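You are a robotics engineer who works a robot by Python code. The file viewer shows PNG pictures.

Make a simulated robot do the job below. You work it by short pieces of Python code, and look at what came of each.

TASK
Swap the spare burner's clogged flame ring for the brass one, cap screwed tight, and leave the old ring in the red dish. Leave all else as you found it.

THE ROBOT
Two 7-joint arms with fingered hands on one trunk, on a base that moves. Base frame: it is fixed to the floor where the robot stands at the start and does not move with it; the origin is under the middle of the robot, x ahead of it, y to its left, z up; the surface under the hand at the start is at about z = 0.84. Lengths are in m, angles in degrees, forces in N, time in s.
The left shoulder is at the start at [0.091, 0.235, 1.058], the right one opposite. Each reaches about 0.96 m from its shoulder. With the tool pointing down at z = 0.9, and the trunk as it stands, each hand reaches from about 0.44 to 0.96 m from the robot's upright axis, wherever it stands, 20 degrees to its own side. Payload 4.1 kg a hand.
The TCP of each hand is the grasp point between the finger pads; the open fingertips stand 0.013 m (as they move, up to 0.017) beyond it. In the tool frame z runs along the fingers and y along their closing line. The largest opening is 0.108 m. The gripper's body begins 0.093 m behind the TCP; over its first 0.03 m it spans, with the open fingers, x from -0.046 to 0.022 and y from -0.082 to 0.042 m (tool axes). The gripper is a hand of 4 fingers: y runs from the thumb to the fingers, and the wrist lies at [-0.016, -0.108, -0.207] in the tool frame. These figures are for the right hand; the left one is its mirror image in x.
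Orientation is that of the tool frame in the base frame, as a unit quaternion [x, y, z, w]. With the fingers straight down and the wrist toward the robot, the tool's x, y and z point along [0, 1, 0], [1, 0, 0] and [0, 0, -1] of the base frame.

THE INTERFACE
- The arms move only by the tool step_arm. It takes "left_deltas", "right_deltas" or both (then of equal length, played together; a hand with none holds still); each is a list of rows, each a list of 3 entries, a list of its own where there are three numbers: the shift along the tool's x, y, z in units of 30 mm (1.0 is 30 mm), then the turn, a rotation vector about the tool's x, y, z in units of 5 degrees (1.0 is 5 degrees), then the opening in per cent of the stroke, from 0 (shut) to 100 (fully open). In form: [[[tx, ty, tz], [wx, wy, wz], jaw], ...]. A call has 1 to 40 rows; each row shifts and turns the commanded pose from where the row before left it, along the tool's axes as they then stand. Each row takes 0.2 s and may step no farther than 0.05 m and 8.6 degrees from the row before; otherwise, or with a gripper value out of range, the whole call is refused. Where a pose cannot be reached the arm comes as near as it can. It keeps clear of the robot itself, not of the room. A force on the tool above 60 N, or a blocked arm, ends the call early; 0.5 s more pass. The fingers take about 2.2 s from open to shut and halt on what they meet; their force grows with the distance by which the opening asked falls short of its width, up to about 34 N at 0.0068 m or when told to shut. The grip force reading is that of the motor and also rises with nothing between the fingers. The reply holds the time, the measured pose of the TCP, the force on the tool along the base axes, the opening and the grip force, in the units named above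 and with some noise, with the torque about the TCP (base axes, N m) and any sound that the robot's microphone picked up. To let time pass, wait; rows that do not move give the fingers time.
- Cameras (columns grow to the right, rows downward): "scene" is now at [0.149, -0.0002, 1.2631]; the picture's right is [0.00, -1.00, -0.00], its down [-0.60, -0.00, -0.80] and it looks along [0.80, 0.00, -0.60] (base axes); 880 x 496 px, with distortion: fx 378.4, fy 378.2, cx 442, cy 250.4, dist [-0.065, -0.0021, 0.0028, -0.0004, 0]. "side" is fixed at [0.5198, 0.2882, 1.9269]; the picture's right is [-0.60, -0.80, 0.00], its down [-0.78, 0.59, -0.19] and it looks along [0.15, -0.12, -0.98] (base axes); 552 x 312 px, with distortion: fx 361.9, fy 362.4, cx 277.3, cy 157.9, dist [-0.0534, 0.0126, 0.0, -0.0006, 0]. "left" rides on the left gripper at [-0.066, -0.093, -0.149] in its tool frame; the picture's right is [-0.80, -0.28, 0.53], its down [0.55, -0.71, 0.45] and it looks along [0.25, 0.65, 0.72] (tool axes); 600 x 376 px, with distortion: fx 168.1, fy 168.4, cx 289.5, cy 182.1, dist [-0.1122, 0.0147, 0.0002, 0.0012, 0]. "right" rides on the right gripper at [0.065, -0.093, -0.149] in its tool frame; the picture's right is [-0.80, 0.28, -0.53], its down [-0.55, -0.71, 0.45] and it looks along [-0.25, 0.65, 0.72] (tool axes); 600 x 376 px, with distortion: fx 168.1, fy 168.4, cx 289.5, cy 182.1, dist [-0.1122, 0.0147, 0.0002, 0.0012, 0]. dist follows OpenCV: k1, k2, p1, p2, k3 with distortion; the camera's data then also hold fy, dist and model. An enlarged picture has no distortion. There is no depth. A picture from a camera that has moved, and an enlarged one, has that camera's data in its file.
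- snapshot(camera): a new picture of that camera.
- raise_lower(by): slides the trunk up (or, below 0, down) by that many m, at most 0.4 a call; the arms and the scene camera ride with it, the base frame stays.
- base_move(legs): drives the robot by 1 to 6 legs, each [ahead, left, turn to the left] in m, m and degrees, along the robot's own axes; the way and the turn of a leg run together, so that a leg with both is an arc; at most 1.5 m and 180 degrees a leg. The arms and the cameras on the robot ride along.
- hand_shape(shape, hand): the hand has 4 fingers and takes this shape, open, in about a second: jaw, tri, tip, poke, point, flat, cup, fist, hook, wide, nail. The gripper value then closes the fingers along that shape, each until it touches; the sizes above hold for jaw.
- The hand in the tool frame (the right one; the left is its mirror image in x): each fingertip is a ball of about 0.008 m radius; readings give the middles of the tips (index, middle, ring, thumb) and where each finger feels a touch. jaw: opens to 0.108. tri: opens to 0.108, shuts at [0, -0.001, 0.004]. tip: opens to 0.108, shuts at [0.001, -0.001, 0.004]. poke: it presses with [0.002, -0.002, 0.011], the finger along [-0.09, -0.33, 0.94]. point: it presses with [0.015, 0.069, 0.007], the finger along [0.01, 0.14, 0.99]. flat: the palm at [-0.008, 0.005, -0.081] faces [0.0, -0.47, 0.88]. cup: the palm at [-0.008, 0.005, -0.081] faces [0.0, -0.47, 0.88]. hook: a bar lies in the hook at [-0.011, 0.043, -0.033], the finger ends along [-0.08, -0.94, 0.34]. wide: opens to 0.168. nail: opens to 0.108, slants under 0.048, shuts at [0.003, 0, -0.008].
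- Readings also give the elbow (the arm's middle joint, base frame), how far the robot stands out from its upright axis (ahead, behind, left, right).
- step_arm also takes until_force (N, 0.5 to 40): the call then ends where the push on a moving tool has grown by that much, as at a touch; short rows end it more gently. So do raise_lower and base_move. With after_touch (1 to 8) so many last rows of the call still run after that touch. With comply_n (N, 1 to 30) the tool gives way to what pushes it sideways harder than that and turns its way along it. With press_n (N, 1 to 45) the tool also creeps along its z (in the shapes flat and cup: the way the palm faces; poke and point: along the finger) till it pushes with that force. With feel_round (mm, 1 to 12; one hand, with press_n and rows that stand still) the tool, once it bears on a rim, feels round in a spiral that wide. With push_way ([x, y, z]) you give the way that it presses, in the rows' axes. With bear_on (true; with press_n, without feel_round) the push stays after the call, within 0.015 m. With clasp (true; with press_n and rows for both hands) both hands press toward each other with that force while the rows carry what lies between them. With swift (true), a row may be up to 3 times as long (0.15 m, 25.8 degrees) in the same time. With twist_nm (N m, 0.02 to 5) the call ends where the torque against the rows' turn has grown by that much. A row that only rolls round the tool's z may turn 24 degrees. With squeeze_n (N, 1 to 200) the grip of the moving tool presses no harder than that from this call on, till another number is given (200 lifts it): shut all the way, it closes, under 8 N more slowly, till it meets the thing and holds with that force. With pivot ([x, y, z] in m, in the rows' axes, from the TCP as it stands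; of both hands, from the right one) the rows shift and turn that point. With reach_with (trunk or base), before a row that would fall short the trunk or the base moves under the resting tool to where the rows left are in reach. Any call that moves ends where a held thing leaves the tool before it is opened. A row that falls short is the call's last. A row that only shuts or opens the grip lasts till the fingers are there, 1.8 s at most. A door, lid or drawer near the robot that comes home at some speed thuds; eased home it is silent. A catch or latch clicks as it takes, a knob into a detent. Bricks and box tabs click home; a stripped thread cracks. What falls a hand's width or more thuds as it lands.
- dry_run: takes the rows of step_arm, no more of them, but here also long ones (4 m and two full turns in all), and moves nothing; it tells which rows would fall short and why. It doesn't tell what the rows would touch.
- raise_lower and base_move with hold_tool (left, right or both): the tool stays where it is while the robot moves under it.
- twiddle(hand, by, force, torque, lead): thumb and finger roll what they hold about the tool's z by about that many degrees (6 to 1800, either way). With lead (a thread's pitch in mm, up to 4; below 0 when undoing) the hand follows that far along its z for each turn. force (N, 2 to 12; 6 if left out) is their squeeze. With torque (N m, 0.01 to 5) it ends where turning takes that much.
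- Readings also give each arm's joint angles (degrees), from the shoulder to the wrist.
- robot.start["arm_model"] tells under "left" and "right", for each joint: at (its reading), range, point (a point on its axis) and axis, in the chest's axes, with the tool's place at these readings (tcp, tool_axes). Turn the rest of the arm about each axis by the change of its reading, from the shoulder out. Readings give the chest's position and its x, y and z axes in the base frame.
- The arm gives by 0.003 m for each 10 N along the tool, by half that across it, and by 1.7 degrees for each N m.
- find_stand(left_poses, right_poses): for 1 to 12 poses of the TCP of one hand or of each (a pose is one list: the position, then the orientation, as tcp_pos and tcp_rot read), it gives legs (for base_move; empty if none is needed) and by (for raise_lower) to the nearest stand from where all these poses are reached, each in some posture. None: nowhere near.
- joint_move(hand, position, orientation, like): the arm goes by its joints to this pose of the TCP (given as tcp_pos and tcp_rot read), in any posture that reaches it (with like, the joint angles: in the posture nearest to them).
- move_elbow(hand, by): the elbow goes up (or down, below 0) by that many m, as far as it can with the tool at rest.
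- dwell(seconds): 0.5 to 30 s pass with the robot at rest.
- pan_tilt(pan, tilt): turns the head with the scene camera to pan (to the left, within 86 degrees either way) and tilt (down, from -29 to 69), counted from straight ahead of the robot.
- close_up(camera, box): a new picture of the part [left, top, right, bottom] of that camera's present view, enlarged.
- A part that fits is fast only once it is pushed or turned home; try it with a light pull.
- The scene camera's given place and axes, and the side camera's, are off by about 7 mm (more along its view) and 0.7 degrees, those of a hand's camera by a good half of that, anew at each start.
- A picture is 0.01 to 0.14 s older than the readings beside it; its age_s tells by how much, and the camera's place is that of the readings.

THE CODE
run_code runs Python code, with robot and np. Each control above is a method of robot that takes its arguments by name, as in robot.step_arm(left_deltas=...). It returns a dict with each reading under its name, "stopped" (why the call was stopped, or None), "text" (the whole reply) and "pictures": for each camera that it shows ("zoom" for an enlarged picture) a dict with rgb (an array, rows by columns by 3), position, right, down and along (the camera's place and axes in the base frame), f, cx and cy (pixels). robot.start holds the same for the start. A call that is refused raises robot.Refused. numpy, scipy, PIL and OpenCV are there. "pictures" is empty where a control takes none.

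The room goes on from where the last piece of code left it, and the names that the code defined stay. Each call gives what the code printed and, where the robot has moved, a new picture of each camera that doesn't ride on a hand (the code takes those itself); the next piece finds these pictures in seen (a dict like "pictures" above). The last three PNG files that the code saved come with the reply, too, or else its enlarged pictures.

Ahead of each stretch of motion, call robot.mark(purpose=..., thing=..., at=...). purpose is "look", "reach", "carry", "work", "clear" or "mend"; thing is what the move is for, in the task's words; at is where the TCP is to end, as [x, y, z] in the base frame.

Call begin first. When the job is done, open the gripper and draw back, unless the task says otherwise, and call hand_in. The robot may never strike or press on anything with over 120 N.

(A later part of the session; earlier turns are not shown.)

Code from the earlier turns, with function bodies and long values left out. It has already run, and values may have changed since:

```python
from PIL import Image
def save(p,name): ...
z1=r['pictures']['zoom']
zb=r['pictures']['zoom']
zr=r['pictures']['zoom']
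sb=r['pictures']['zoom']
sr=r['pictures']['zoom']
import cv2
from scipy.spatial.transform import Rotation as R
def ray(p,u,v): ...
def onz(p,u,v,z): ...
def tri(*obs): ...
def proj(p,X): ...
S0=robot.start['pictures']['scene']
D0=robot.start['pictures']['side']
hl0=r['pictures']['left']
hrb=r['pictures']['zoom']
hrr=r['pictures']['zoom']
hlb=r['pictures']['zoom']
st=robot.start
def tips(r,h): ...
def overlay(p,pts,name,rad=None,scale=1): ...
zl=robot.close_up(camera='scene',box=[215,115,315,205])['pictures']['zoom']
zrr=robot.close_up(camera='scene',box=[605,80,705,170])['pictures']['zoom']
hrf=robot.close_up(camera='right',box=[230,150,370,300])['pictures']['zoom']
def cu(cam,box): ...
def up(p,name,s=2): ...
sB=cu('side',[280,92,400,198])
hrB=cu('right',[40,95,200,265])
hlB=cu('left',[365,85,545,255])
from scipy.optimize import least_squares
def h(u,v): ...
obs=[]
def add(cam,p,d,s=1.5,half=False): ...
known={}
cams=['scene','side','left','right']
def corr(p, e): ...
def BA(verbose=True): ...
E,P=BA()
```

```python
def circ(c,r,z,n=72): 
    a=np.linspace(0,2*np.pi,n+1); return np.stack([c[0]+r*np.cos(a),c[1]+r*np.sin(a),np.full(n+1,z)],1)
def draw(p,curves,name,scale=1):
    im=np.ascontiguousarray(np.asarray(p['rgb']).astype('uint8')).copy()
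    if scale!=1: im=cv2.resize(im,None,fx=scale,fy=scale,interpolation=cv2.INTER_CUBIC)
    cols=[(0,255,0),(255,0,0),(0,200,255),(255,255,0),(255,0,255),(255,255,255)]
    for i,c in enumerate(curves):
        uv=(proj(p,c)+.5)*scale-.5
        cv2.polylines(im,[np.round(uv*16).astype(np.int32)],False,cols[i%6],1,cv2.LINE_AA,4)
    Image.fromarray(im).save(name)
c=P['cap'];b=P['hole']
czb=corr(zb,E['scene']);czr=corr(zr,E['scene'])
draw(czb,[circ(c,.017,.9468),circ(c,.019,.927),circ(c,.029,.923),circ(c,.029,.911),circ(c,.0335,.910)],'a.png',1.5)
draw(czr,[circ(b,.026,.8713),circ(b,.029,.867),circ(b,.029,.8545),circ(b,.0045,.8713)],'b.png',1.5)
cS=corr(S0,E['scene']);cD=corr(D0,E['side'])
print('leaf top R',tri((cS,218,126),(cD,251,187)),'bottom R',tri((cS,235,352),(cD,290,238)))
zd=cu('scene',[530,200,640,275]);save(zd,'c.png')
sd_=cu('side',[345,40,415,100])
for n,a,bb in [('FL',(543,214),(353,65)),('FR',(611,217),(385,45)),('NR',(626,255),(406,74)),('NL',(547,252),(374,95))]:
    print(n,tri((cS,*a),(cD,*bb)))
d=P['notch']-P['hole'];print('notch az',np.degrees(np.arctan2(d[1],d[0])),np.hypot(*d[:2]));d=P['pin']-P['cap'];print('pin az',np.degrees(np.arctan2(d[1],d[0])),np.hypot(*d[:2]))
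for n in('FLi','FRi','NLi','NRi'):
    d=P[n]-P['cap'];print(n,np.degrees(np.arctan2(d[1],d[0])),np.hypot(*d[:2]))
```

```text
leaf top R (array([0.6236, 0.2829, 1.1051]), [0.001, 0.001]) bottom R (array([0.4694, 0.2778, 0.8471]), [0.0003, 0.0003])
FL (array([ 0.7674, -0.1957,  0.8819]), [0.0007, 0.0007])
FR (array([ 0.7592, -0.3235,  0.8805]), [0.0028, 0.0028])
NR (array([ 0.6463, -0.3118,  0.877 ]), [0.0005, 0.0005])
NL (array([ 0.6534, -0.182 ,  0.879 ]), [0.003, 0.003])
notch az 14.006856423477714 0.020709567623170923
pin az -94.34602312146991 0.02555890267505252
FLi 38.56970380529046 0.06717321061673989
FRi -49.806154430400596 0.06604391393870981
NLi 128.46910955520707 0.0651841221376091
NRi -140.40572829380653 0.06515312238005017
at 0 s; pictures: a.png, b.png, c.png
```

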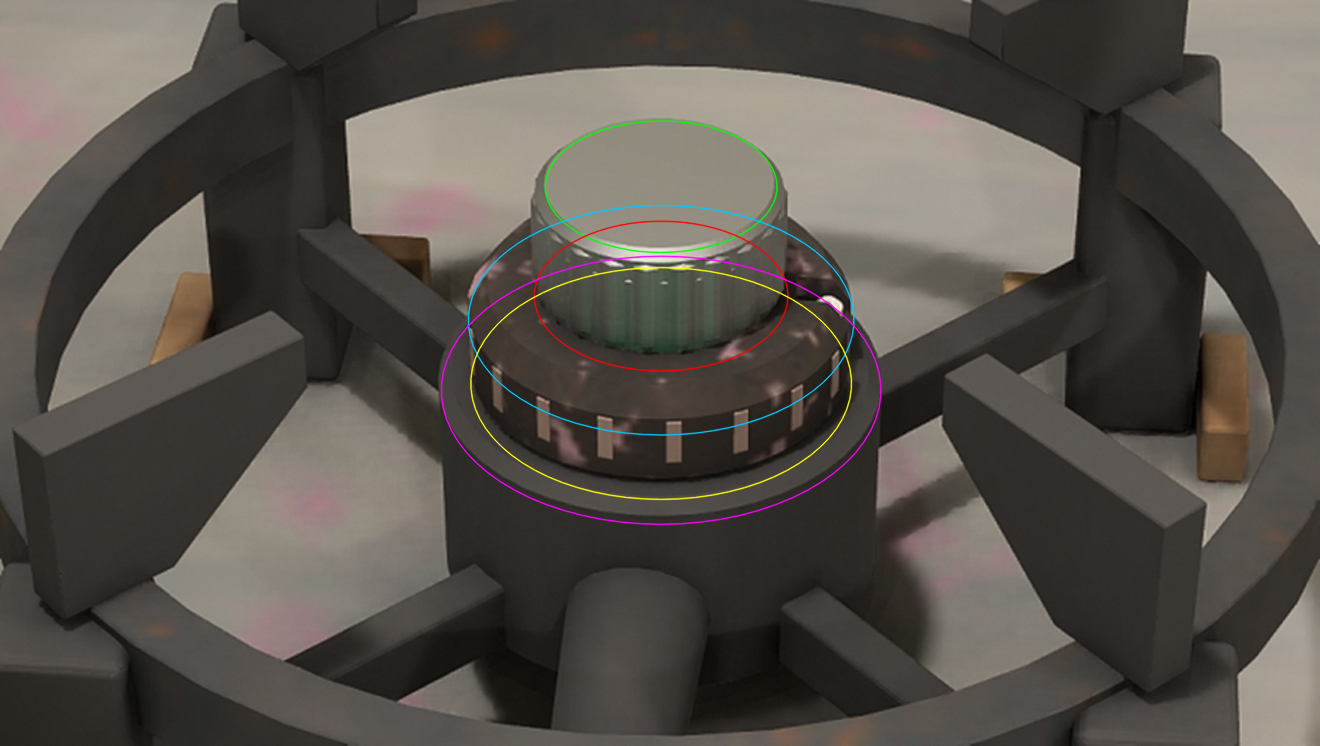

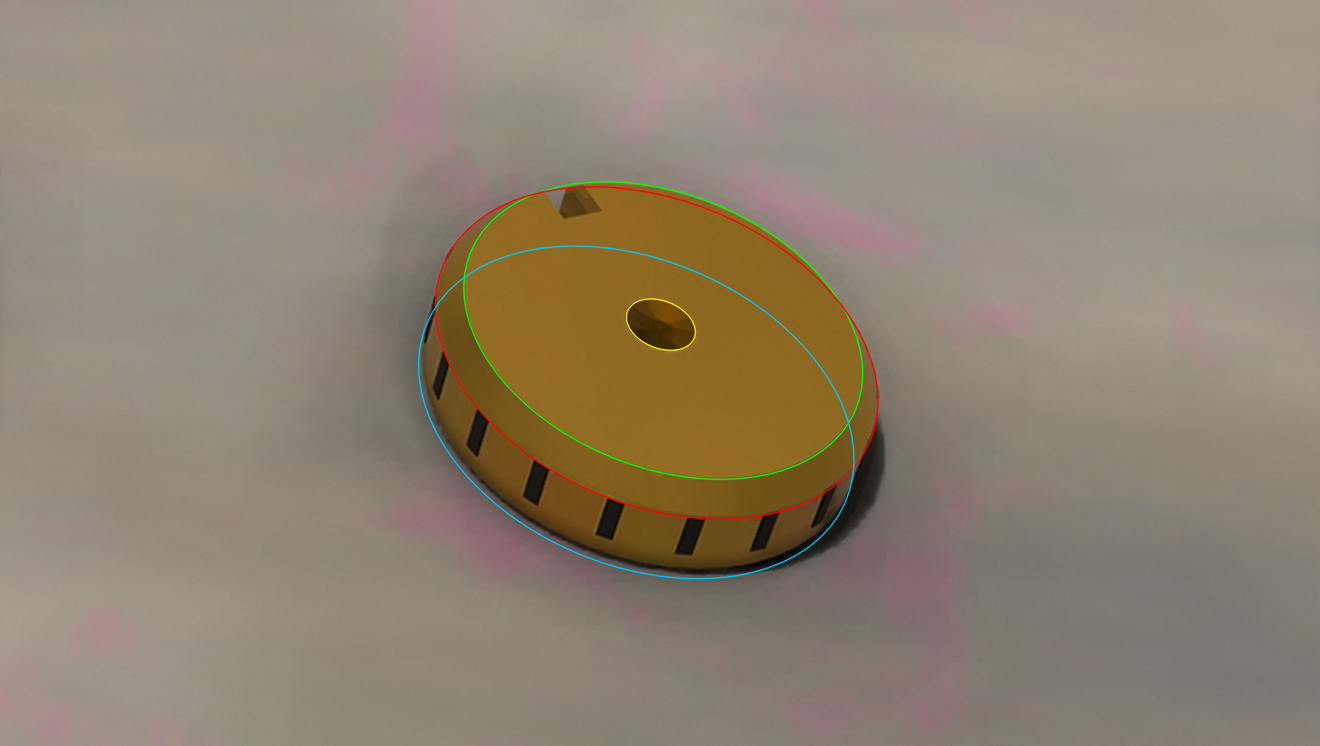

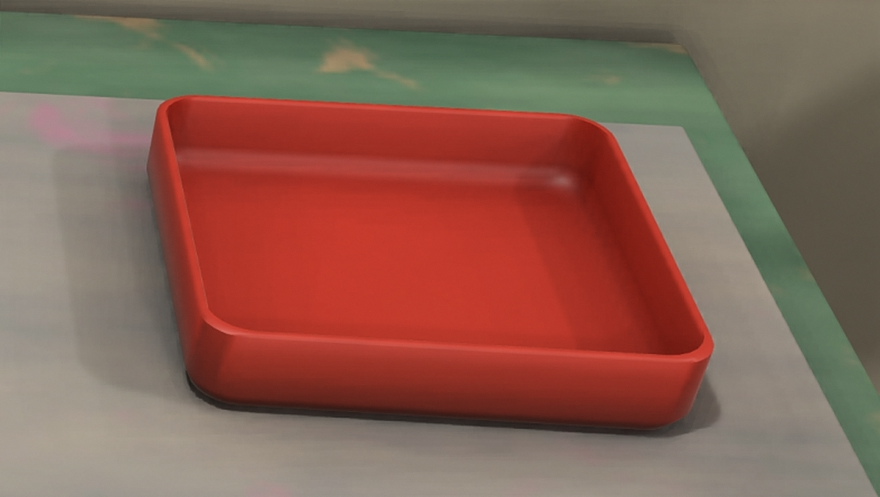

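```python
from scipy.spatial.transform import Slerp
def Ry(psi):
    a=np.radians(psi); return np.array([[-np.sin(a),np.cos(a),0],[np.cos(a),np.sin(a),0],[0,0,-1.]])
assert np.allclose(Ry(30)[:,1],[np.cos(np.radians(30)),np.sin(np.radians(30)),0])
def pose(r,hd): return np.array(r[hd+'_tcp_pos'],float),R.from_quat(r[hd+'_tcp_rot']).as_matrix()
def yawof(Rm): return np.degrees(np.arctan2(Rm[1,1],Rm[0,1]))
def rows_from(p0,R0,seq):
    rows=[]
    for p,Rm,j in seq:
        rows.append([list(map(float,R0.T@(np.array(p)-p0)/.03)),list(map(float,np.degrees(R.from_matrix(R0.T@Rm).as_rotvec())/5)),float(j)])
        p0,R0=np.array(p),Rm
    return rows
last=st
C=np.array([.6078,-.0045,.94])
for hd,tgt,y0,ends in [('left',C,-30,(-170,110)),('right',C-[0,0,.02],0,(-110,170)),('right',np.array([.484,-.192,.866]),0,(-110,170))]:
    p0,R0=pose(last,hd)
    for e in ends:
        ys=np.arange(y0,e+np.sign(e-y0),10*np.sign(e-y0))
        seq=[(tgt+[0,0,.06],Ry(y0),60)]+[(tgt,Ry(y),60) for y in ys]
        r=robot.dry_run(**{hd+'_deltas':rows_from(p0,R0,seq)})
        print(hd,tgt,list(ys),'\n',r['text'],'\n')
print(r.keys())
```

```text
left [ 0.6078 -0.0045  0.94  ] [np.int64(-30), np.int64(-40), np.int64(-50), np.int64(-60), np.int64(-70), np.int64(-80), np.int64(-90), np.int64(-100), np.int64(-110), np.int64(-120), np.int64(-130), np.int64(-140), np.int64(-150), np.int64(-160), np.int64(-170)] 
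 every row is in reach
left fingertips at the last pose, as now bent (base frame): [[0.546, -0.006, 0.936], [0.549, -0.025, 0.936], [0.552, -0.043, 0.94], [0.669, -0.001, 0.938]] 

left [ 0.6078 -0.0045  0.94  ] [np.int64(-30), np.int64(-20), np.int64(-10), np.int64(0), np.int64(10), np.int64(20), np.int64(30), np.int64(40), np.int64(50), np.int64(60), np.int64(70), np.int64(80), np.int64(90), np.int64(100), np.int64(110)] 
 every row is in reach
left fingertips at the last pose, as now bent (base frame): [[0.596, 0.056, 0.936], [0.577, 0.05, 0.936], [0.56, 0.044, 0.94], [0.622, -0.064, 0.938]] 

right [ 0.6078 -0.0045  0.92  ] [np.int64(0), np.int64(-10), np.int64(-20), np.int64(-30), np.int64(-40), np.int64(-50), np.int64(-60), np.int64(-70), np.int64(-80), np.int64(-90), np.int64(-100), np.int64(-110)] 
 every row is in reach
right fingertips at the last pose, as now bent (base frame): [[0.594, -0.065, 0.917], [0.575, -0.059, 0.917], [0.558, -0.053, 0.921], [0.62, 0.056, 0.919]] 

right [ 0.6078 -0.0045  0.92  ] [np.int64(0), np.int64(10), np.int64(20), np.int64(30), np.int64(40), np.int64(50), np.int64(60), np.int64(70), np.int64(80), np.int64(90), np.int64(100), np.int64(110), np.int64(120), np.int64(130), np.int64(140), np.int64(150), np.int64(160), np.int64(170)] 
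 right hand would fall short: row 8, 9, 10, 11, 12, 13, 14, 15, 16, 17, 18, 19 (row 8: joint 7 at its end (1 is at the shoulder); short by 0.0 m and 5.0 degrees; another posture of the arm reaches the last pose; with reach_with the robot looks for a place from which the rows are in reach)
right fingertips at the last pose, as now bent (base frame): [[0.544, -0.002, 0.917], [0.547, 0.016, 0.917], [0.55, 0.034, 0.921], [0.667, -0.008, 0.919]] 

right [ 0.484 -0.192  0.866] [np.int64(0), np.int64(-10), np.int64(-20), np.int64(-30), np.int64(-40), np.int64(-50), np.int64(-60), np.int64(-70), np.int64(-80), np.int64(-90), np.int64(-100), np.int64(-110)] 
 every row is in reach
right fingertips at the last pose, as now bent (base frame): [[0.47, -0.252, 0.863], [0.452, -0.247, 0.863], [0.435, -0.24, 0.867], [0.496, -0.132, 0.865]] 

right [ 0.484 -0.192  0.866] [np.int64(0), np.int64(10), np.int64(20), np.int64(30), np.int64(40), np.int64(50), np.int64(60), np.int64(70), np.int64(80), np.int64(90), np.int64(100), np.int64(110), np.int64(120), np.int64(130), np.int64(140), np.int64(150), np.int64(160), np.int64(170)] 
 right hand would fall short: row 8, 9, 10, 11, 12, 13, 14, 15, 16, 17, 18, 19 (row 8: joint 7 at its end (1 is at the shoulder); short by 0.002 m and 10.0 degrees; another posture of the arm reaches the last pose; with reach_with the robot looks for a place from which the rows are in reach)
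right fingertips at the last pose, as now bent (base frame): [[0.421, -0.19, 0.863], [0.423, -0.171, 0.863], [0.426, -0.153, 0.867], [0.544, -0.195, 0.865]] 

dict_keys(['stopped', 'text', 'right hand would fall short', 'right fingertips at the last pose, as now bent (base frame)', 'pictures'])
at 0 s; pictures: scene, side
```

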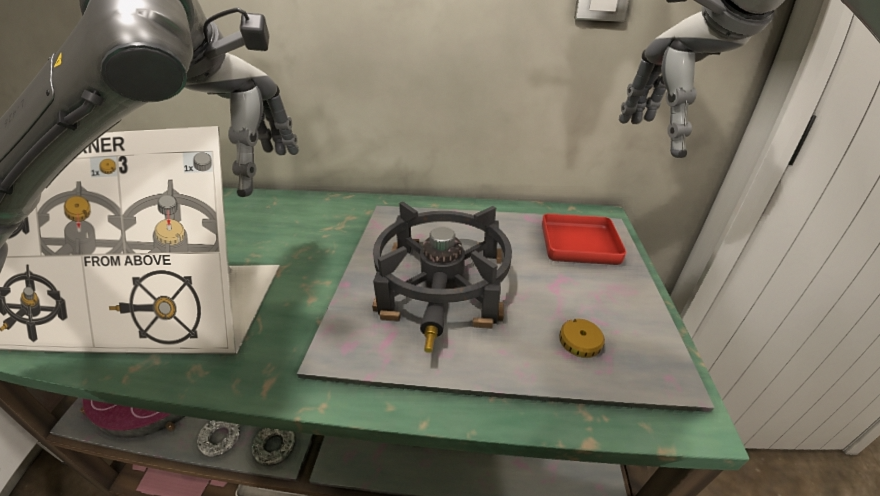

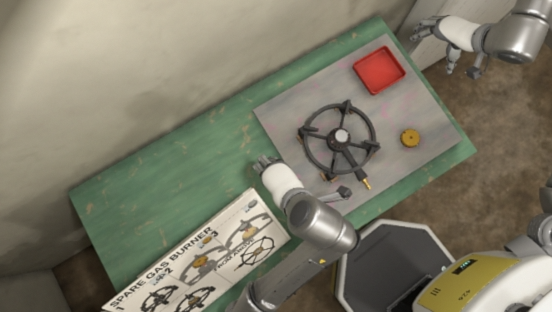

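```python
from scipy.interpolate import PchipInterpolator
def brief(r,hd):
    p,Rm=pose(r,hd)
    print(hd,'t',r['t'],'pos',p,'yaw %.1f'%yawof(Rm),'zaxis',Rm[:,2],'F',r[hd+'_ft_force'],'T',r[hd+'_ft_torque'],'w',r[hd+'_grip_width'],'gf',r[hd+'_grip_force'],'elbow',r[hd+'_elbow'],'stopped',r['stopped'])
def path(wps,vmax=.035,wmax=7.5,nmin=3):
    # wps: rows of x,y,z,yaw,jaw; a smooth eased path through them
    W=np.array(wps,float)
    seg=np.maximum(np.linalg.norm(np.diff(W[:,:3],axis=0),axis=1)/vmax,np.abs(np.diff(W[:,3]))/wmax)+1e-3
    s=np.r_[0,np.cumsum(seg)];f=PchipInterpolator(s,W)
    n=max(nmin,int(np.ceil(s[-1])))
    while True:
        t=np.linspace(0,1,n+1);k=min(.5,2.5/n)
        tt=np.linspace(0,1,2001);v=np.minimum(1,np.minimum(tt,1-tt)/k+.15);u=np.r_[0,np.cumsum((v[1:]+v[:-1])/2)];u/=u[-1]
        Q=f(np.interp(t,tt,u)*s[-1])
        if np.linalg.norm(np.diff(Q[:,:3],axis=0),axis=1).max()<=min(.048,vmax*1.25) and np.abs(np.diff(Q[:,3])).max()<=wmax*1.12: break
        n+=1
    return [(q[:3],Ry(q[3]),float(np.clip(q[4],0,100))) for q in Q[1:]]
cmd={hd:pose(st,hd) for hd in('left','right')}
def here(hd,j): return [*cmd[hd][0],yawof(cmd[hd][1]),j]
def go(hd,seq,dry=False,**kw):
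    global last
    rows=rows_from(*cmd[hd],seq)
    if dry:
        r=robot.dry_run(**{hd+'_deltas':rows});print(len(rows),'rows;',r['text']);return r
    r=robot.step_arm(**{hd+'_deltas':rows},**kw);last=r
    if r['stopped'] or any(k in kw for k in('press_n','comply_n')): cmd[hd]=pose(r,hd)
    else: cmd[hd]=(np.array(seq[-1][0],float),seq[-1][1])
    brief(r,hd);return r
robot.mark(purpose='reach',thing='cap',at=[.6078,-.0045,.9435])
r=robot.hand_shape(shape='tri',hand='left');last=r;print(r['text'])
seq=path([here('left',100),[.603,.08,1.04,-62,75],[.6078,-.0045,.978,-120,56]])
go('left',seq,dry=True)
r=go('left',seq);print(r['text'])
```

```text
t: 0.9
left_tcp_pos: [0.5951, 0.2142, 1.0613]
left_tcp_rot: [0.707, 0.707, -0.001, -0.001]
left_ft_force: [-0.2, 0.3, 0.2]
left_ft_torque: [-0.01, -0.05, -0.02]
left_grip_width: 0.1055
left_grip_force: 0.1
left_shape: tri
left_fingertips: [[-0.0097, 0.0615, 0.0036], [0.0098, 0.0622, 0.0041], [0.0267, -0.008, -0.0578], [0.0073, -0.0612, 0.0015]]
left_joint angles: [72.0, 59.3, -30.9, 125.1, 70.9, -109.3, 68.2]
left_elbow: [0.3831, 0.4898, 1.0667]
right_tcp_pos: [0.6258, -0.2734, 1.0966]
right_tcp_rot: [0.707, 0.707, 0.0, -0.001]
right_ft_force: [-0.9, 0.6, -0.5]
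right_ft_torque: [0.0, 0.01, -0.01]
right_grip_width: 0.1076
right_grip_force: 0.0
right_shape: jaw
right_fingertips: [[0.009, 0.0613, 0.0048], [-0.0102, 0.0616, 0.0034], [-0.028, 0.0623, -0.0002], [-0.0069, -0.0612, 0.0015]]
right_joint angles: [82.0, 70.2, -37.9, 93.2, -103.3, 96.3, -142.3]
right_elbow: [0.3369, -0.5147, 1.1381]
trunk travel left (down, up): [-0.55, 0.39]
robot x, y, heading: [-0.002, -0.0003, -0.1]
stands out: [0.707, 0.289, 0.568, 0.598]
chest position: [0.0048, -0.0006, 1.042]
chest axes: [[1.0, 0.0, -0.0042], [0.0, 1.0, 0.0003], [0.0042, -0.0003, 1.0]]
head pan, tilt: [0.1, 36.7]
17 rows; every row is in reach
left fingertips at the last pose, as now bent (base frame): [[0.569, -0.052, 0.974], [0.586, -0.063, 0.974], [0.635, -0.011, 1.036], [0.645, 0.045, 0.976]]
left t 5.4 pos [ 0.6085 -0.004   0.9788] yaw -119.8 zaxis [ 0.0014 -0.0024 -1.    ] F [-0.2, -0.2, -0.1] T [-0.02, 0.01, -0.01] w 0.06 gf 0.0 elbow [0.4669, 0.3077, 1.0294] stopped None
t: 5.4
left_tcp_pos: [0.6085, -0.004, 0.9788]
left_tcp_rot: [0.966, -0.257, 0.001, 0.001]
left_ft_force: [-0.2, -0.2, -0.1]
left_ft_torque: [-0.02, 0.01, -0.01]
left_grip_width: 0.06
left_grip_force: 0.0
left_shape: tri
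left_fingertips: [[-0.0089, 0.038, 0.0042], [0.0093, 0.0375, 0.0038], [0.0267, -0.0082, -0.0595], [0.0036, -0.0382, 0.0026]]
left_joint angles: [78.2, 29.2, -33.9, 86.0, 107.9, -100.4, -43.1]
left_elbow: [0.4669, 0.3077, 1.0294]
right_tcp_pos: [0.6259, -0.2742, 1.0956]
right_tcp_rot: [0.707, 0.707, 0.001, -0.001]
right_ft_force: [1.0, 0.0, 0.3]
right_ft_torque: [0.01, 0.04, 0.03]
right_grip_width: 0.1076
right_grip_force: 0.0
right_shape: jaw
right_fingertips: [[0.009, 0.0613, 0.0048], [-0.0102, 0.0616, 0.0034], [-0.028, 0.0623, -0.0002], [-0.0069, -0.0612, 0.0015]]
right_joint angles: [82.0, 70.2, -37.9, 93.3, -103.3, 96.3, -142.3]
right_elbow: [0.3382, -0.5162, 1.1399]
left joints allow a turn about the tool's z of: [110.0, -240.0]
trunk travel left (down, up): [-0.55, 0.39]
robot x, y, heading: [-0.002, -0.0003, -0.1]
stands out: [0.73, 0.289, 0.389, 0.599]
chest position: [0.0046, -0.0019, 1.0437]
chest axes: [[1.0, 0.0, -0.0047], [0.0, 1.0, 0.0011], [0.0047, -0.0011, 1.0]]
head pan, tilt: [0.1, 36.7]
at 5 s; pictures: scene, side
```

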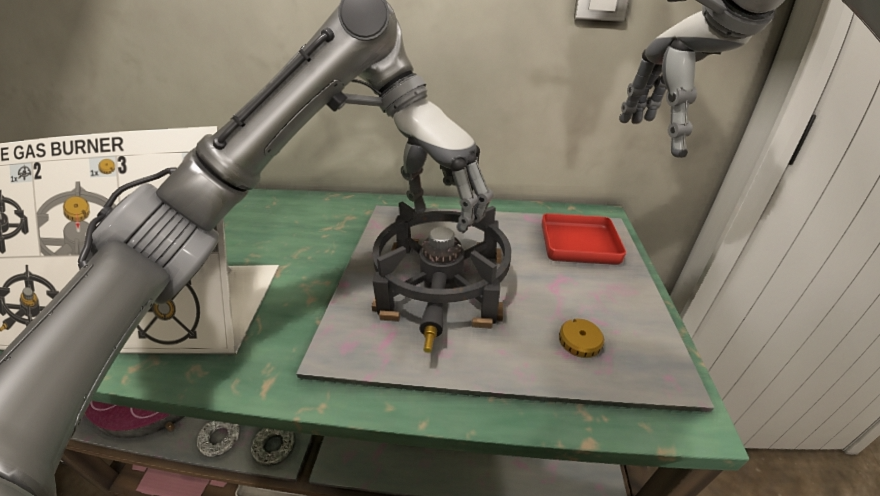

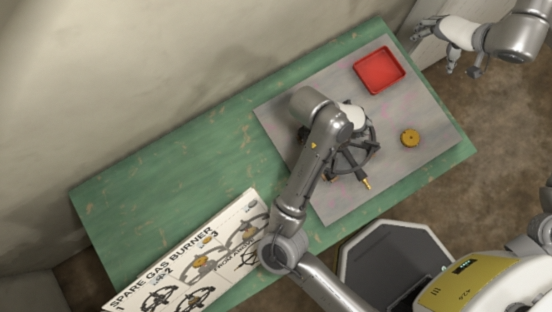

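```python
a=cu('side',[215,170,335,290]);up(a,'a.png',1.5)
z=cu('scene',[385,130,505,280]);cz=corr(z,E['scene']);overlay(cz,np.r_[tips(last,'left'),[P['cap']]],'b.png',.008)
z=robot.snapshot(camera='left')['pictures']['left'];cz=corr(z,E['left']);
hl1=cu('left',[240,160,380,290]);overlay(corr(hl1,E['left']),np.r_[tips(last,'left'),[P['cap'],P['pin']]],'c.png',.008,1.5)
print(proj(cz,P['cap']))
```

```text
[[308.3149 221.3065]]
at 5 s; pictures: a.png, b.png, c.png
```

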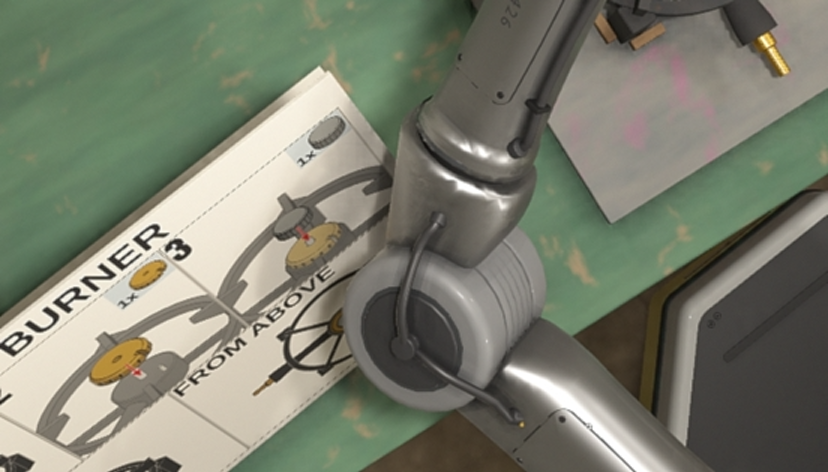

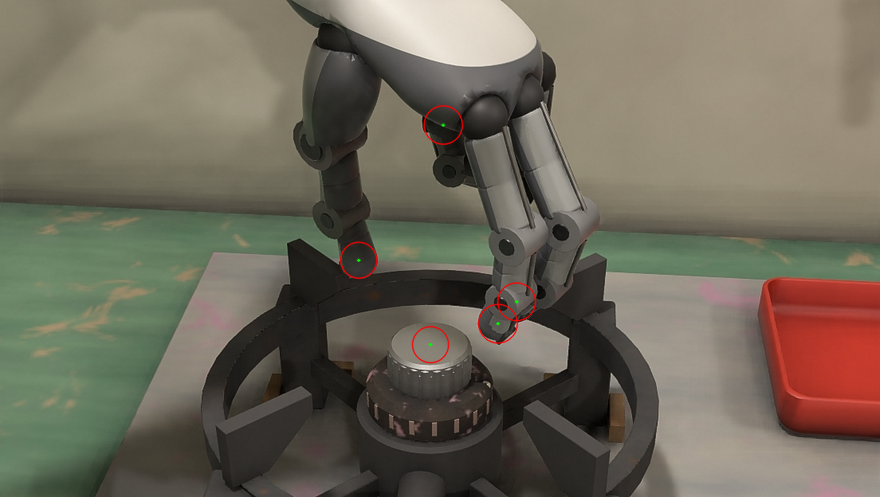

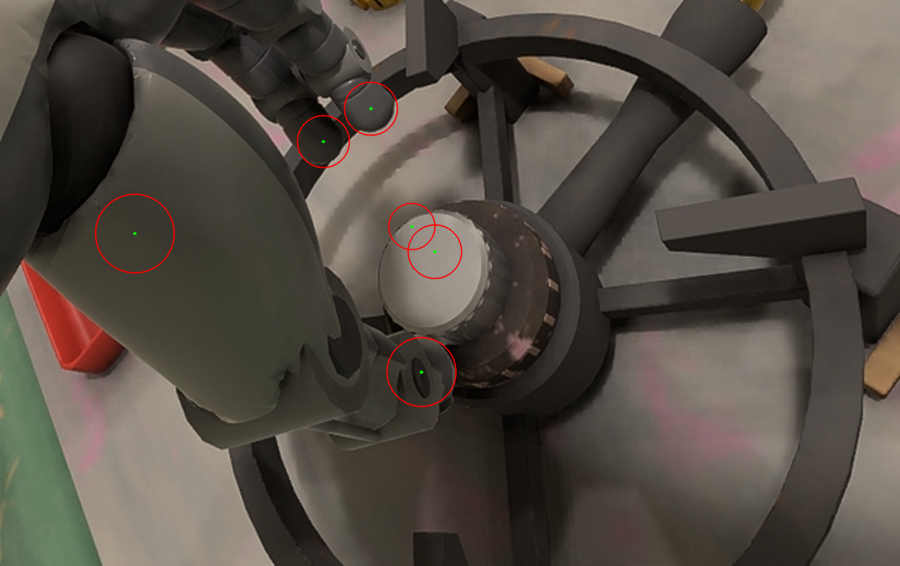

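```python
def s15(d,s=1.5): return {k:((u+.5)/s-.5,(v+.5)/s-.5) for k,(u,v) in d.items()}
T=tips(last,'left');known.update(La0=T[0],La1=T[1],La3=T[3])
add('left',hl1,s15(dict(cap=(433,271),NLi=(658,221),NLo=(860,195),NRi=(413,77),FLi=(430,533))),1.2)
add('left',hl1,s15(dict(La0=(369,106))),2.5)
zs1=cu('scene',[385,130,505,280])
add('scene',zs1,dict(La3=(357,260),La0=(497,323),cap=(430,344)),2.5)
# drop the doubtful pick
obs[:]=[o for o in obs if not(o[0]=='left' and o[2]=='FRi')]
E,P=BA()
print(np.mean([P[n] for n in('FLo','FLi','FRo','FRi','NLo','NLi','NRo','NRi')],0))
```

```text
cost 26.228023680732534 169
scene [0.0052 0.001  0.0052] [-0.0986 -0.0476  0.0117]
side [0.0009 0.0014 0.0021] [-0.3495 -0.0492  0.0054]
left [-0.0034  0.0013  0.0053] [-0.0818 -0.3327  0.0505]
right [ 0.0008 -0.0028  0.0019] [-0.0001  0.087  -0.0582]
FLi [0.662  0.0368 0.9494] [0.0008 0.0006 0.0009]
FLo [0.6936 0.063  0.9495] [0.001  0.0007 0.0009]
FRi [ 0.6522 -0.0563  0.9494] [0.0011 0.0008 0.001 ]
FRo [ 0.6789 -0.0879  0.9495] [0.0011 0.0008 0.0009]
NLi [0.5689 0.0459 0.9499] [0.0006 0.0005 0.0009]
NLo [0.5428 0.0784 0.9496] [0.0005 0.0004 0.0009]
NRi [ 0.5598 -0.0467  0.9496] [0.0006 0.0006 0.0009]
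NRo [ 0.528  -0.0728  0.9496] [0.0007 0.0007 0.0009]
cap [ 0.6099 -0.0048  0.9446] [0.0007 0.0005 0.001 ]
hole [ 0.4864 -0.1934  0.8688] [0.0009 0.001  0.0014]
matBL [0.8493 0.1354 0.8524] [0.0019 0.0012 0.0019]
matFL [0.4343 0.1768 0.8518] [0.0018 0.0019 0.0022]
matFR [ 0.3833 -0.3276  0.8522] [0.0025 0.0032 0.0023]
notch [ 0.5066 -0.1884  0.8688] [0.0009 0.001  0.0014]
pin [ 0.6079 -0.0307  0.9245] [0.0008 0.0006 0.0011]
[('side', 'cap', array([0.4, 1.6])), ('left', 'FLi', array([2.9, 0.4])), ('side', 'matFR', array([-2.4, -0.3])), ('scene', 'L3', array([-1.6, -0.5])), ('left', 'cap', array([-0.6, -2.2])), ('left', 'NLi', array([0.2, 2.1])), ('left', 'NRi', array([ 2. , -1.1])), ('left', 'La0', array([0.2, 1.7]))]
[ 0.6108 -0.0049  0.9496]
at 5 s; pictures: 039_zoom.png
```

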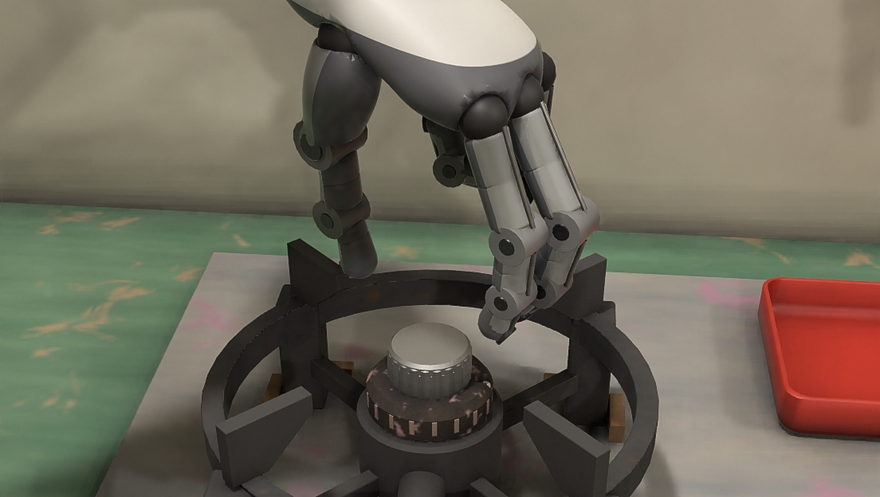

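```python
C=np.array([.6105,-.0048,.9412])
robot.mark(purpose='reach',thing='cap',at=list(C))
r=robot.move_elbow(hand='left',by=.08);last=r;brief(r,'left');print(r['left_joint angles'])
seq=path([here('left',56),[*C,-120,50]],vmax=.012)
r=go('left',seq,until_force=5)
if not r['stopped']:
    r=go('left',[(C,Ry(-120),0)]*3,squeeze_n=34);print(r['text']);print(tips(r,'left'))
z=cu('scene',[395,170,495,290]);overlay(corr(z,E['scene']),tips(last,'left'),'b.png',.008)
```

```text
left t 6.6 pos [ 0.6083 -0.0045  0.9785] yaw -120.3 zaxis [-0.0014  0.0025 -1.    ] F [0.4, 0.5, -1.2] T [-0.01, -0.02, 0.0] w 0.0601 gf 0.1 elbow [0.4586, 0.3405, 1.1197] stopped None
[90.0, 39.0, -57.0, 84.7, 124.3, -84.7, -51.7]
left t 8.5 pos [ 0.6111 -0.0054  0.9407] yaw -120.3 zaxis [-0.0019  0.0005 -1.    ] F [0.2, 0.7, 0.6] T [0.0, 0.01, 0.03] w 0.0549 gf 0.0 elbow [0.4588, 0.3441, 1.0943] stopped None
left t 10.8 pos [ 0.6109 -0.0049  0.9406] yaw -120.4 zaxis [-0.0005 -0.0019 -1.    ] F [-0.7, 1.5, 0.8] T [0.01, 0.0, 0.0] w 0.0249 gf 34.6 elbow [0.4589, 0.3447, 1.0936] stopped None
t: 10.8
left_tcp_pos: [0.6109, -0.0049, 0.9406]
left_tcp_rot: [0.965, -0.262, 0.0, 0.001]
left_ft_force: [-0.7, 1.5, 0.8]
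left_mean force: [-0.18, 0.41, 0.13]
left_ft_torque: [0.01, 0.0, 0.0]
left_grip_width: 0.0249
left_grip_force: 34.6
left_shape: tri
left_fingertips: [[-0.0083, 0.0205, 0.0044], [0.0113, 0.0211, 0.004], [0.0268, -0.0058, -0.0691], [0.0003, -0.0222, 0.003]]
left_touch: [[-0.0074, 0.0171, 0.0039], [0.0092, 0.0169, 0.0042], -, [0.0017, -0.0183, 0.0015]]
left_joint angles: [86.7, 38.3, -57.7, 86.0, 121.7, -82.7, -52.8]
left_elbow: [0.4589, 0.3447, 1.0936]
right_tcp_pos: [0.6259, -0.2739, 1.0957]
right_tcp_rot: [0.707, 0.707, 0.001, -0.001]
right_ft_force: [-0.1, -0.7, 0.3]
right_mean force: [-0.02, -0.1, 0.08]
right_ft_torque: [-0.01, 0.0, 0.02]
right_grip_width: 0.1076
right_grip_force: 0.1
right_shape: jaw
right_fingertips: [[0.009, 0.0613, 0.0048], [-0.0102, 0.0616, 0.0034], [-0.028, 0.0623, -0.0002], [-0.0069, -0.0612, 0.0015]]
right_joint angles: [81.7, 70.3, -37.9, 93.6, -103.3, 96.1, -142.1]
right_elbow: [0.3407, -0.5197, 1.1414]
left joints allow a turn about the tool's z of: [120.0, -240.0]
trunk travel left (down, up): [-0.55, 0.39]
robot x, y, heading: [-0.002, -0.0003, -0.1]
stands out: [0.737, 0.289, 0.418, 0.6]
chest position: [0.0054, 0.0002, 1.0449]
chest axes: [[1.0, 0.0001, -0.0047], [0.0, 1.0, 0.0008], [0.0047, -0.0008, 1.0]]
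head pan, tilt: [0.1, 36.7]
[[ 0.5934 -0.0184  0.9362]
 [ 0.61   -0.0288  0.9366]
 [ 0.637  -0.0133  1.0097]
 [ 0.6224  0.0141  0.9376]]
at 11 s; pictures: scene, side, b.png
```

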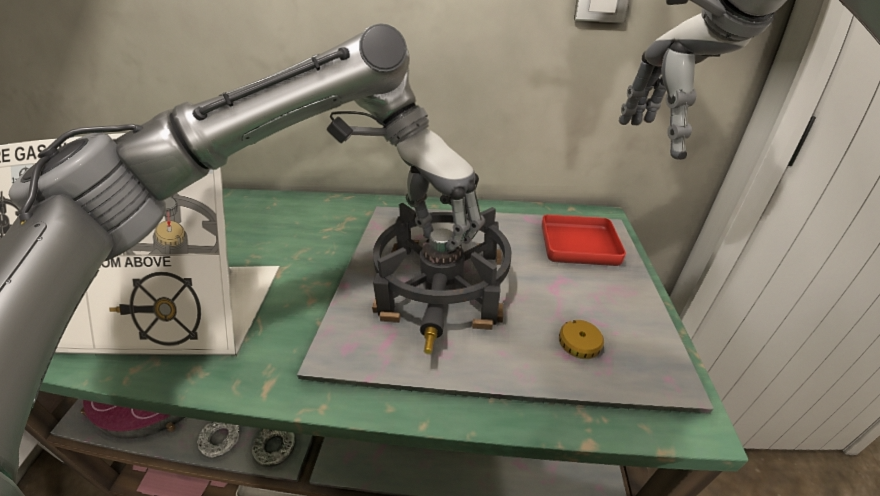

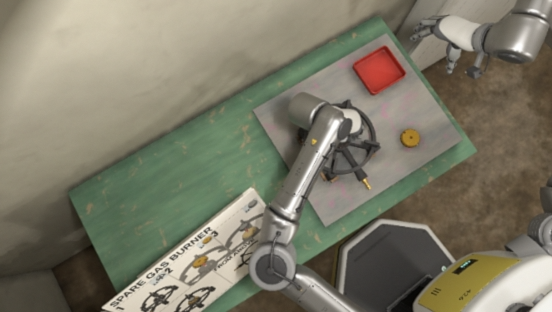

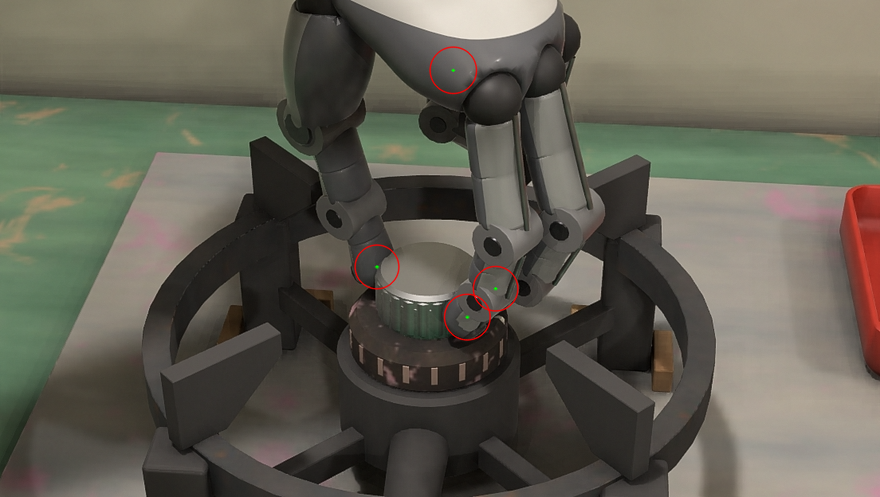

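```python
def touch_centre(r,hd):
    T=[t for t in r[hd+'_touch'] if isinstance(t,(list,tuple,np.ndarray)) and len(t)==3]
    T=np.array(T,float)
    if len(T)<3: return None
    A=np.c_[2*T[:,:2],np.ones(len(T))];x=np.linalg.lstsq(A,(T[:,:2]**2).sum(1),rcond=None)[0]
    p,Rm=pose(r,hd);ct=np.array([x[0],x[1],T[:,2].mean()])
    print('  centre tool',ct,'r %.4f'%np.sqrt(x[2]+x[0]**2+x[1]**2),'base',p+Rm@ct);return ct
print(last['left_touch']);touch_centre(last,'left')
robot.mark(purpose='work',thing='cap',at=list(C))
r=go('left',[(C,Ry(y),0) for y in(-118,-115,-111,-106,-100,-94)],twist_nm=1.6);print(r['text'].split('right_tcp_pos')[0]);touch_centre(r,'left')
print([l for l in r['text'].split('\n') if 'sound' in l or 'heard' in l])
z=cu('scene',[395,190,495,290]);save(z,'b.png')
```

```text
[[-0.0074, 0.0171, 0.0039], [0.0092, 0.0169, 0.0042], None, [0.0017, -0.0183, 0.0015]]
  centre tool [0.0007 0.0003 0.0032] r 0.0186 base [ 0.6113 -0.0055  0.9374]
left t 12.5 pos [ 0.6106 -0.0056  0.9405] yaw -94.1 zaxis [ 0.0021  0.0019 -1.    ] F [0.9, 1.8, -0.3] T [-0.03, -0.01, -0.03] w 0.0248 gf 34.0 elbow [0.4396, 0.3877, 1.1121] stopped None
t: 12.5
left_tcp_pos: [0.6106, -0.0056, 0.9405]
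left_tcp_rot: [0.999, -0.036, 0.001, -0.001]
left_ft_force: [0.9, 1.8, -0.3]
left_ft_torque: [-0.03, -0.01, -0.03]
left_grip_width: 0.0248
left_grip_force: 34.0
left_shape: tri
left_fingertips: [[-0.0083, 0.0205, 0.0044], [0.0113, 0.0211, 0.004], [0.027, -0.0044, -0.0716], [0.0003, -0.0222, 0.003]]
left_touch: [[-0.0068, 0.016, 0.004], [0.0102, 0.0166, 0.0041], -, [0.0017, -0.0179, 0.0021]]
left_joint angles: [87.7, 46.2, -63.7, 100.0, 111.7, -64.3, -23.6]
left_elbow: [0.4396, 0.3877, 1.1121]

  centre tool [0.0023 0.0003 0.0034] r 0.0182 base [ 0.6128 -0.006   0.9371]
[]
at 12 s; pictures: scene, side, b.png
```

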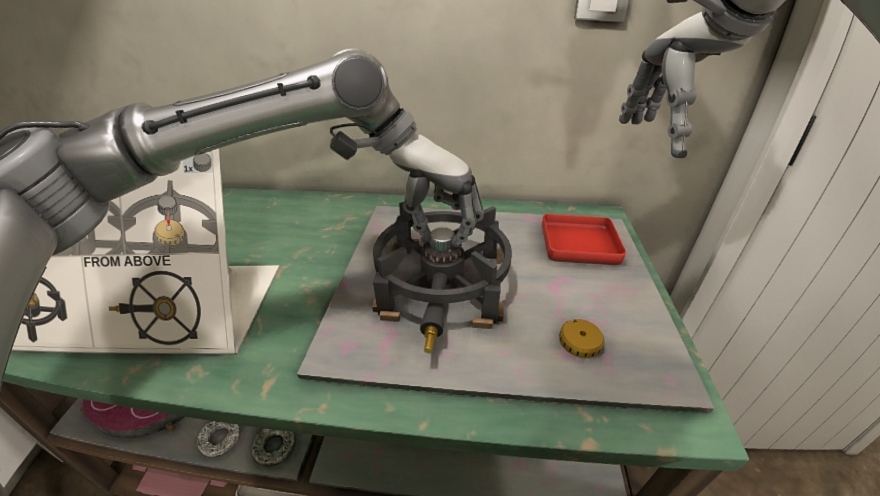

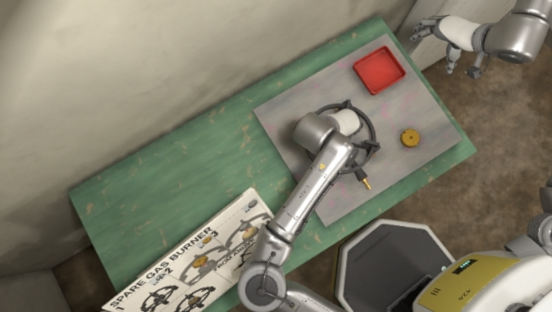

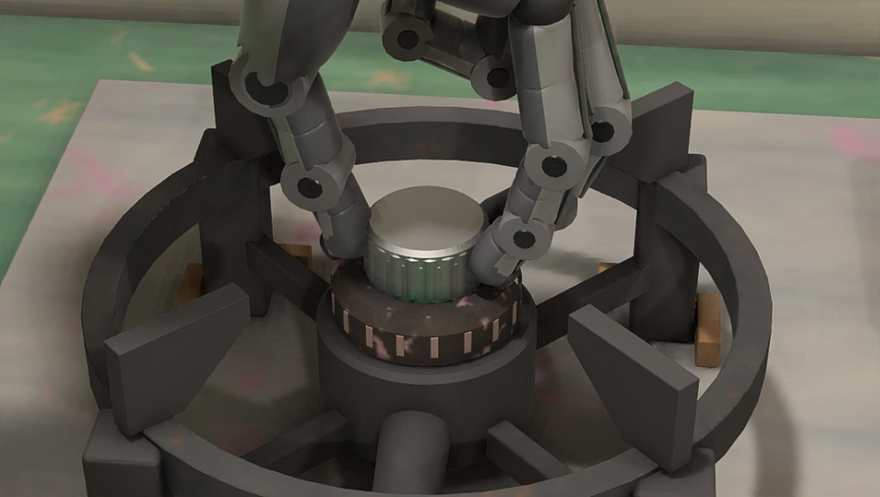

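```python
def roll(p0,p1,y0,y1,j,step=16):
    n=int(np.ceil(abs(y1-y0)/step))+2
    w=np.ones(n);w[0]=w[-1]=.35;w[1]=w[-2]=.75;u=np.cumsum(w)/w.sum()
    return [(np.array(p0)+(np.array(p1)-p0)*k,Ry(y0+(y1-y0)*k),j) for k in u]
C1=C+[0,0,.0015]
robot.mark(purpose='work',thing='cap',at=list(C1))
r=go('left',roll(C,C1,-94,60,0)+[(C1,Ry(60),0)]*3,twist_nm=1.0);print(r['text'].split('right_tcp_pos')[0]);touch_centre(r,'left')
z=cu('scene',[395,190,495,290]);save(z,'b.png')
```

```text
left t 16.0 pos [ 0.6106 -0.0046  0.9413] yaw 59.7 zaxis [ 0.0074  0.0042 -1.    ] F [1.9, -0.6, 0.1] T [0.07, -0.01, 0.02] w 0.0234 gf 34.0 elbow [0.4281, 0.2215, 1.2512] stopped None
t: 16.0
left_tcp_pos: [0.6106, -0.0046, 0.9413]
left_tcp_rot: [0.261, 0.965, 0.003, 0.003]
left_ft_force: [1.9, -0.6, 0.1]
left_mean force: [2.08, -1.27, 0.18]
left_ft_torque: [0.07, -0.01, 0.02]
left_grip_width: 0.0234
left_grip_force: 34.0
left_shape: tri
left_fingertips: [[-0.01, 0.0201, 0.0035], [0.0096, 0.0206, 0.0035], [0.027, -0.0044, -0.0716], [0.0003, -0.0222, 0.003]]
left_touch: [[-0.0077, 0.0177, 0.0042], [0.0063, 0.0169, 0.0038], -, [0.0006, -0.0184, 0.002]]
left_joint angles: [117.8, 28.6, -97.7, 101.9, 97.3, -97.7, 149.7]
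left_elbow: [0.4281, 0.2215, 1.2512]

  centre tool [-0.0017  0.0001  0.0033] r 0.0186 base [ 0.6121 -0.0054  0.938 ]
at 16 s; pictures: scene, side, b.png
```

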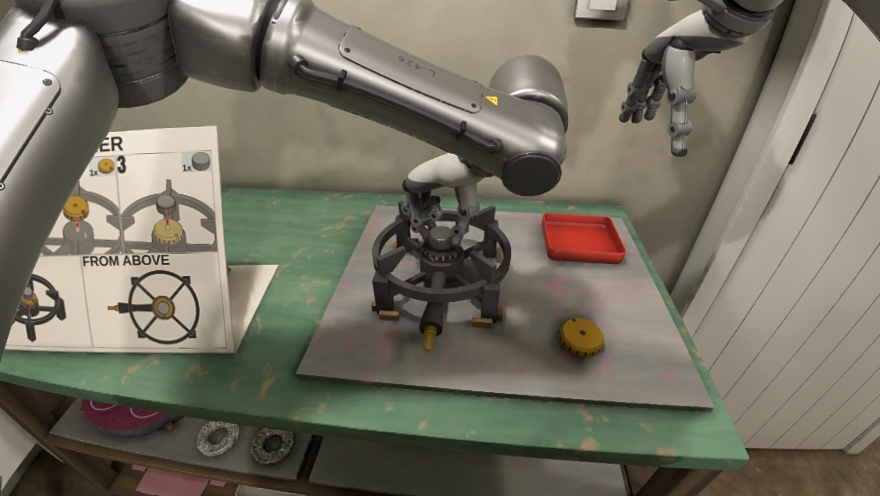

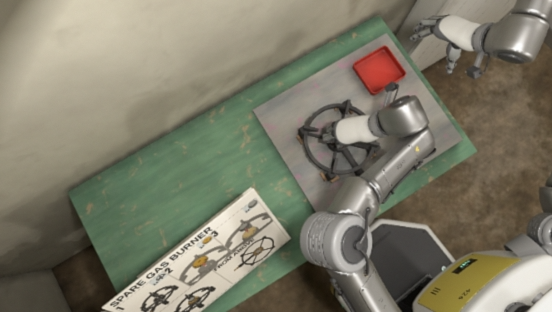

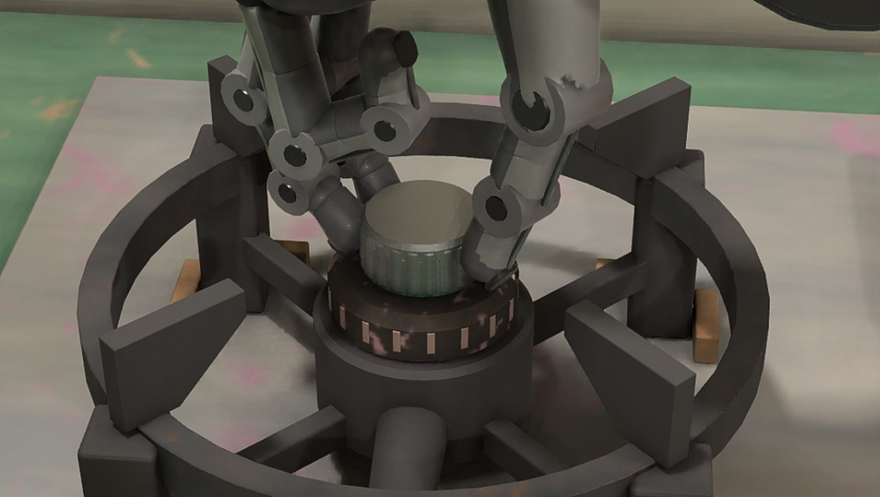

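```python
C=np.array([.6113,-.0052,.9412])
robot.mark(purpose='work',thing='cap',at=[.6113,-.0052,.946])
r=go('left',[(C+[0,0,z],Ry(60),0) for z in(.0025,.0037,.005)],until_force=4);print(r['text'].split('right_tcp_pos')[0])
```

```text
left t 17.2 pos [ 0.6118 -0.0061  0.9418] yaw 59.6 zaxis [ 0.003   0.0033 -1.    ] F [-0.6, -0.3, 0.7] T [0.12, -0.03, -0.02] w 0.0237 gf 33.9 elbow [0.4274, 0.2195, 1.2527] stopped stopped in row 3 (left hand): the force on the tool changed by as much as was asked; the commanded pose now lies on the row's line, as far along as the tool got
t: 17.2
left_tcp_pos: [0.6118, -0.0061, 0.9418]
left_tcp_rot: [0.262, 0.965, 0.002, 0.001]
left_ft_force: [-0.6, -0.3, 0.7]
left_ft_torque: [0.12, -0.03, -0.02]
left_grip_width: 0.0237
left_grip_force: 33.9
left_shape: tri
left_fingertips: [[-0.0087, 0.0208, 0.0039], [0.0113, 0.021, 0.0041], [0.027, -0.0044, -0.0716], [0.0003, -0.0222, 0.003]]
left_touch: [[-0.0073, 0.0166, 0.0037], [0.0072, 0.0171, 0.004], -, [0.0008, -0.0179, 0.0019]]
left_joint angles: [117.6, 28.5, -97.7, 101.6, 97.1, -97.7, 149.4]
left_elbow: [0.4274, 0.2195, 1.2527]
at 17 s; pictures: scene, side
```

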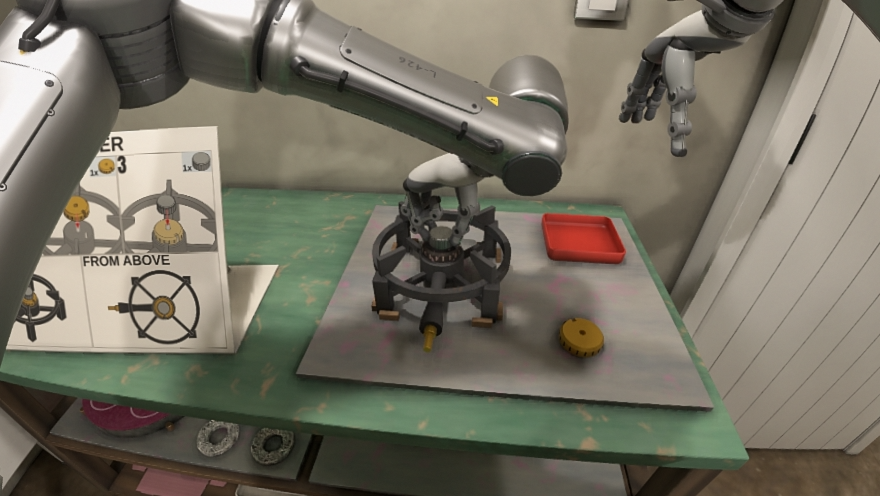

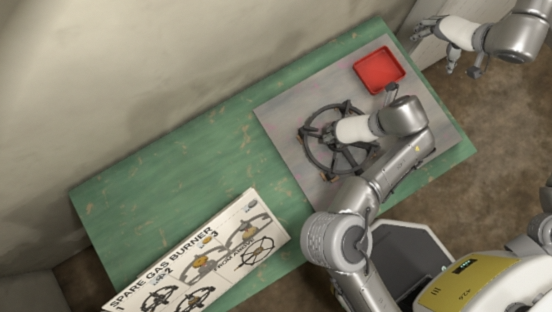

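```python
cmd['left']=(np.array([C[0],C[1],.9418]),Ry(60))
Ca=np.array([C[0],C[1],.9418])
robot.mark(purpose='work',thing='cap',at=list(Ca))
r=go('left',[(Ca,Ry(60),45)]+roll(Ca,Ca,60,-120,45,step=18))
print(r['left_joint angles'])
if not r['stopped'] and r['left_elbow'][2]>1.03:
    r=go('left',[(Ca,Ry(-120),0)]*2);touch_centre(r,'left')
    Cb=Ca+[0,0,.003]
    r=go('left',roll(Ca,Cb,-120,60,0)+[(Cb,Ry(60),0)]*3,twist_nm=1.0);print(r['text'].split('right_tcp_pos')[0]);touch_centre(r,'left')
z=cu('scene',[395,190,495,290]);save(z,'b.png')
```

```text
left t 21.3 pos [ 0.6119 -0.006   0.9419] yaw -120.4 zaxis [ 0.0019 -0.0005 -1.    ] F [1.2, -0.6, 0.3] T [0.0, -0.01, 0.02] w 0.0492 gf 0.0 elbow [0.4543, 0.3406, 1.1352] stopped None
[93.6, 40.6, -68.5, 84.7, 129.9, -76.7, -57.6]
left t 22.8 pos [ 0.6134 -0.0043  0.9414] yaw -120.1 zaxis [ 0. -0. -1.] F [1.5, 1.1, -0.7] T [-0.05, 0.01, 0.07] w 0.0261 gf 34.4 elbow [0.4543, 0.3406, 1.1352] stopped None
  centre tool [0.0005 0.0001 0.004 ] r 0.0183 base [ 0.6137 -0.0047  0.9374]
left t 26.7 pos [ 0.6123 -0.0046  0.9418] yaw 59.9 zaxis [-0.0004  0.0063 -1.    ] F [-3.2, 1.7, -3.1] T [0.12, -0.05, -0.02] w 0.0225 gf 34.4 elbow [0.4208, 0.2133, 1.2641] stopped None
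t: 26.7
left_tcp_pos: [0.6123, -0.0046, 0.9418]
left_tcp_rot: [0.26, 0.966, 0.003, -0.001]
left_ft_force: [-3.2, 1.7, -3.1]
left_mean force: [-2.61, 1.96, -2.69]
left_ft_torque: [0.12, -0.05, -0.02]
left_grip_width: 0.0225
left_grip_force: 34.4
left_shape: tri
left_fingertips: [[-0.0098, 0.0205, 0.0041], [0.01, 0.0194, 0.0043], [0.0271, -0.005, -0.0714], [0.0016, -0.0236, 0.003]]
left_touch: [[-0.0085, 0.0162, 0.0031], [0.0068, 0.0156, 0.0057], -, [0.0008, -0.018, 0.0021]]
left_joint angles: [120.2, 28.0, -100.7, 101.4, 99.4, -95.1, 148.7]
left_elbow: [0.4208, 0.2133, 1.2641]

  centre tool [-0.0015 -0.0003  0.0036] r 0.0179 base [ 0.6135 -0.0055  0.9382]
at 27 s; pictures: scene, side, b.png
```

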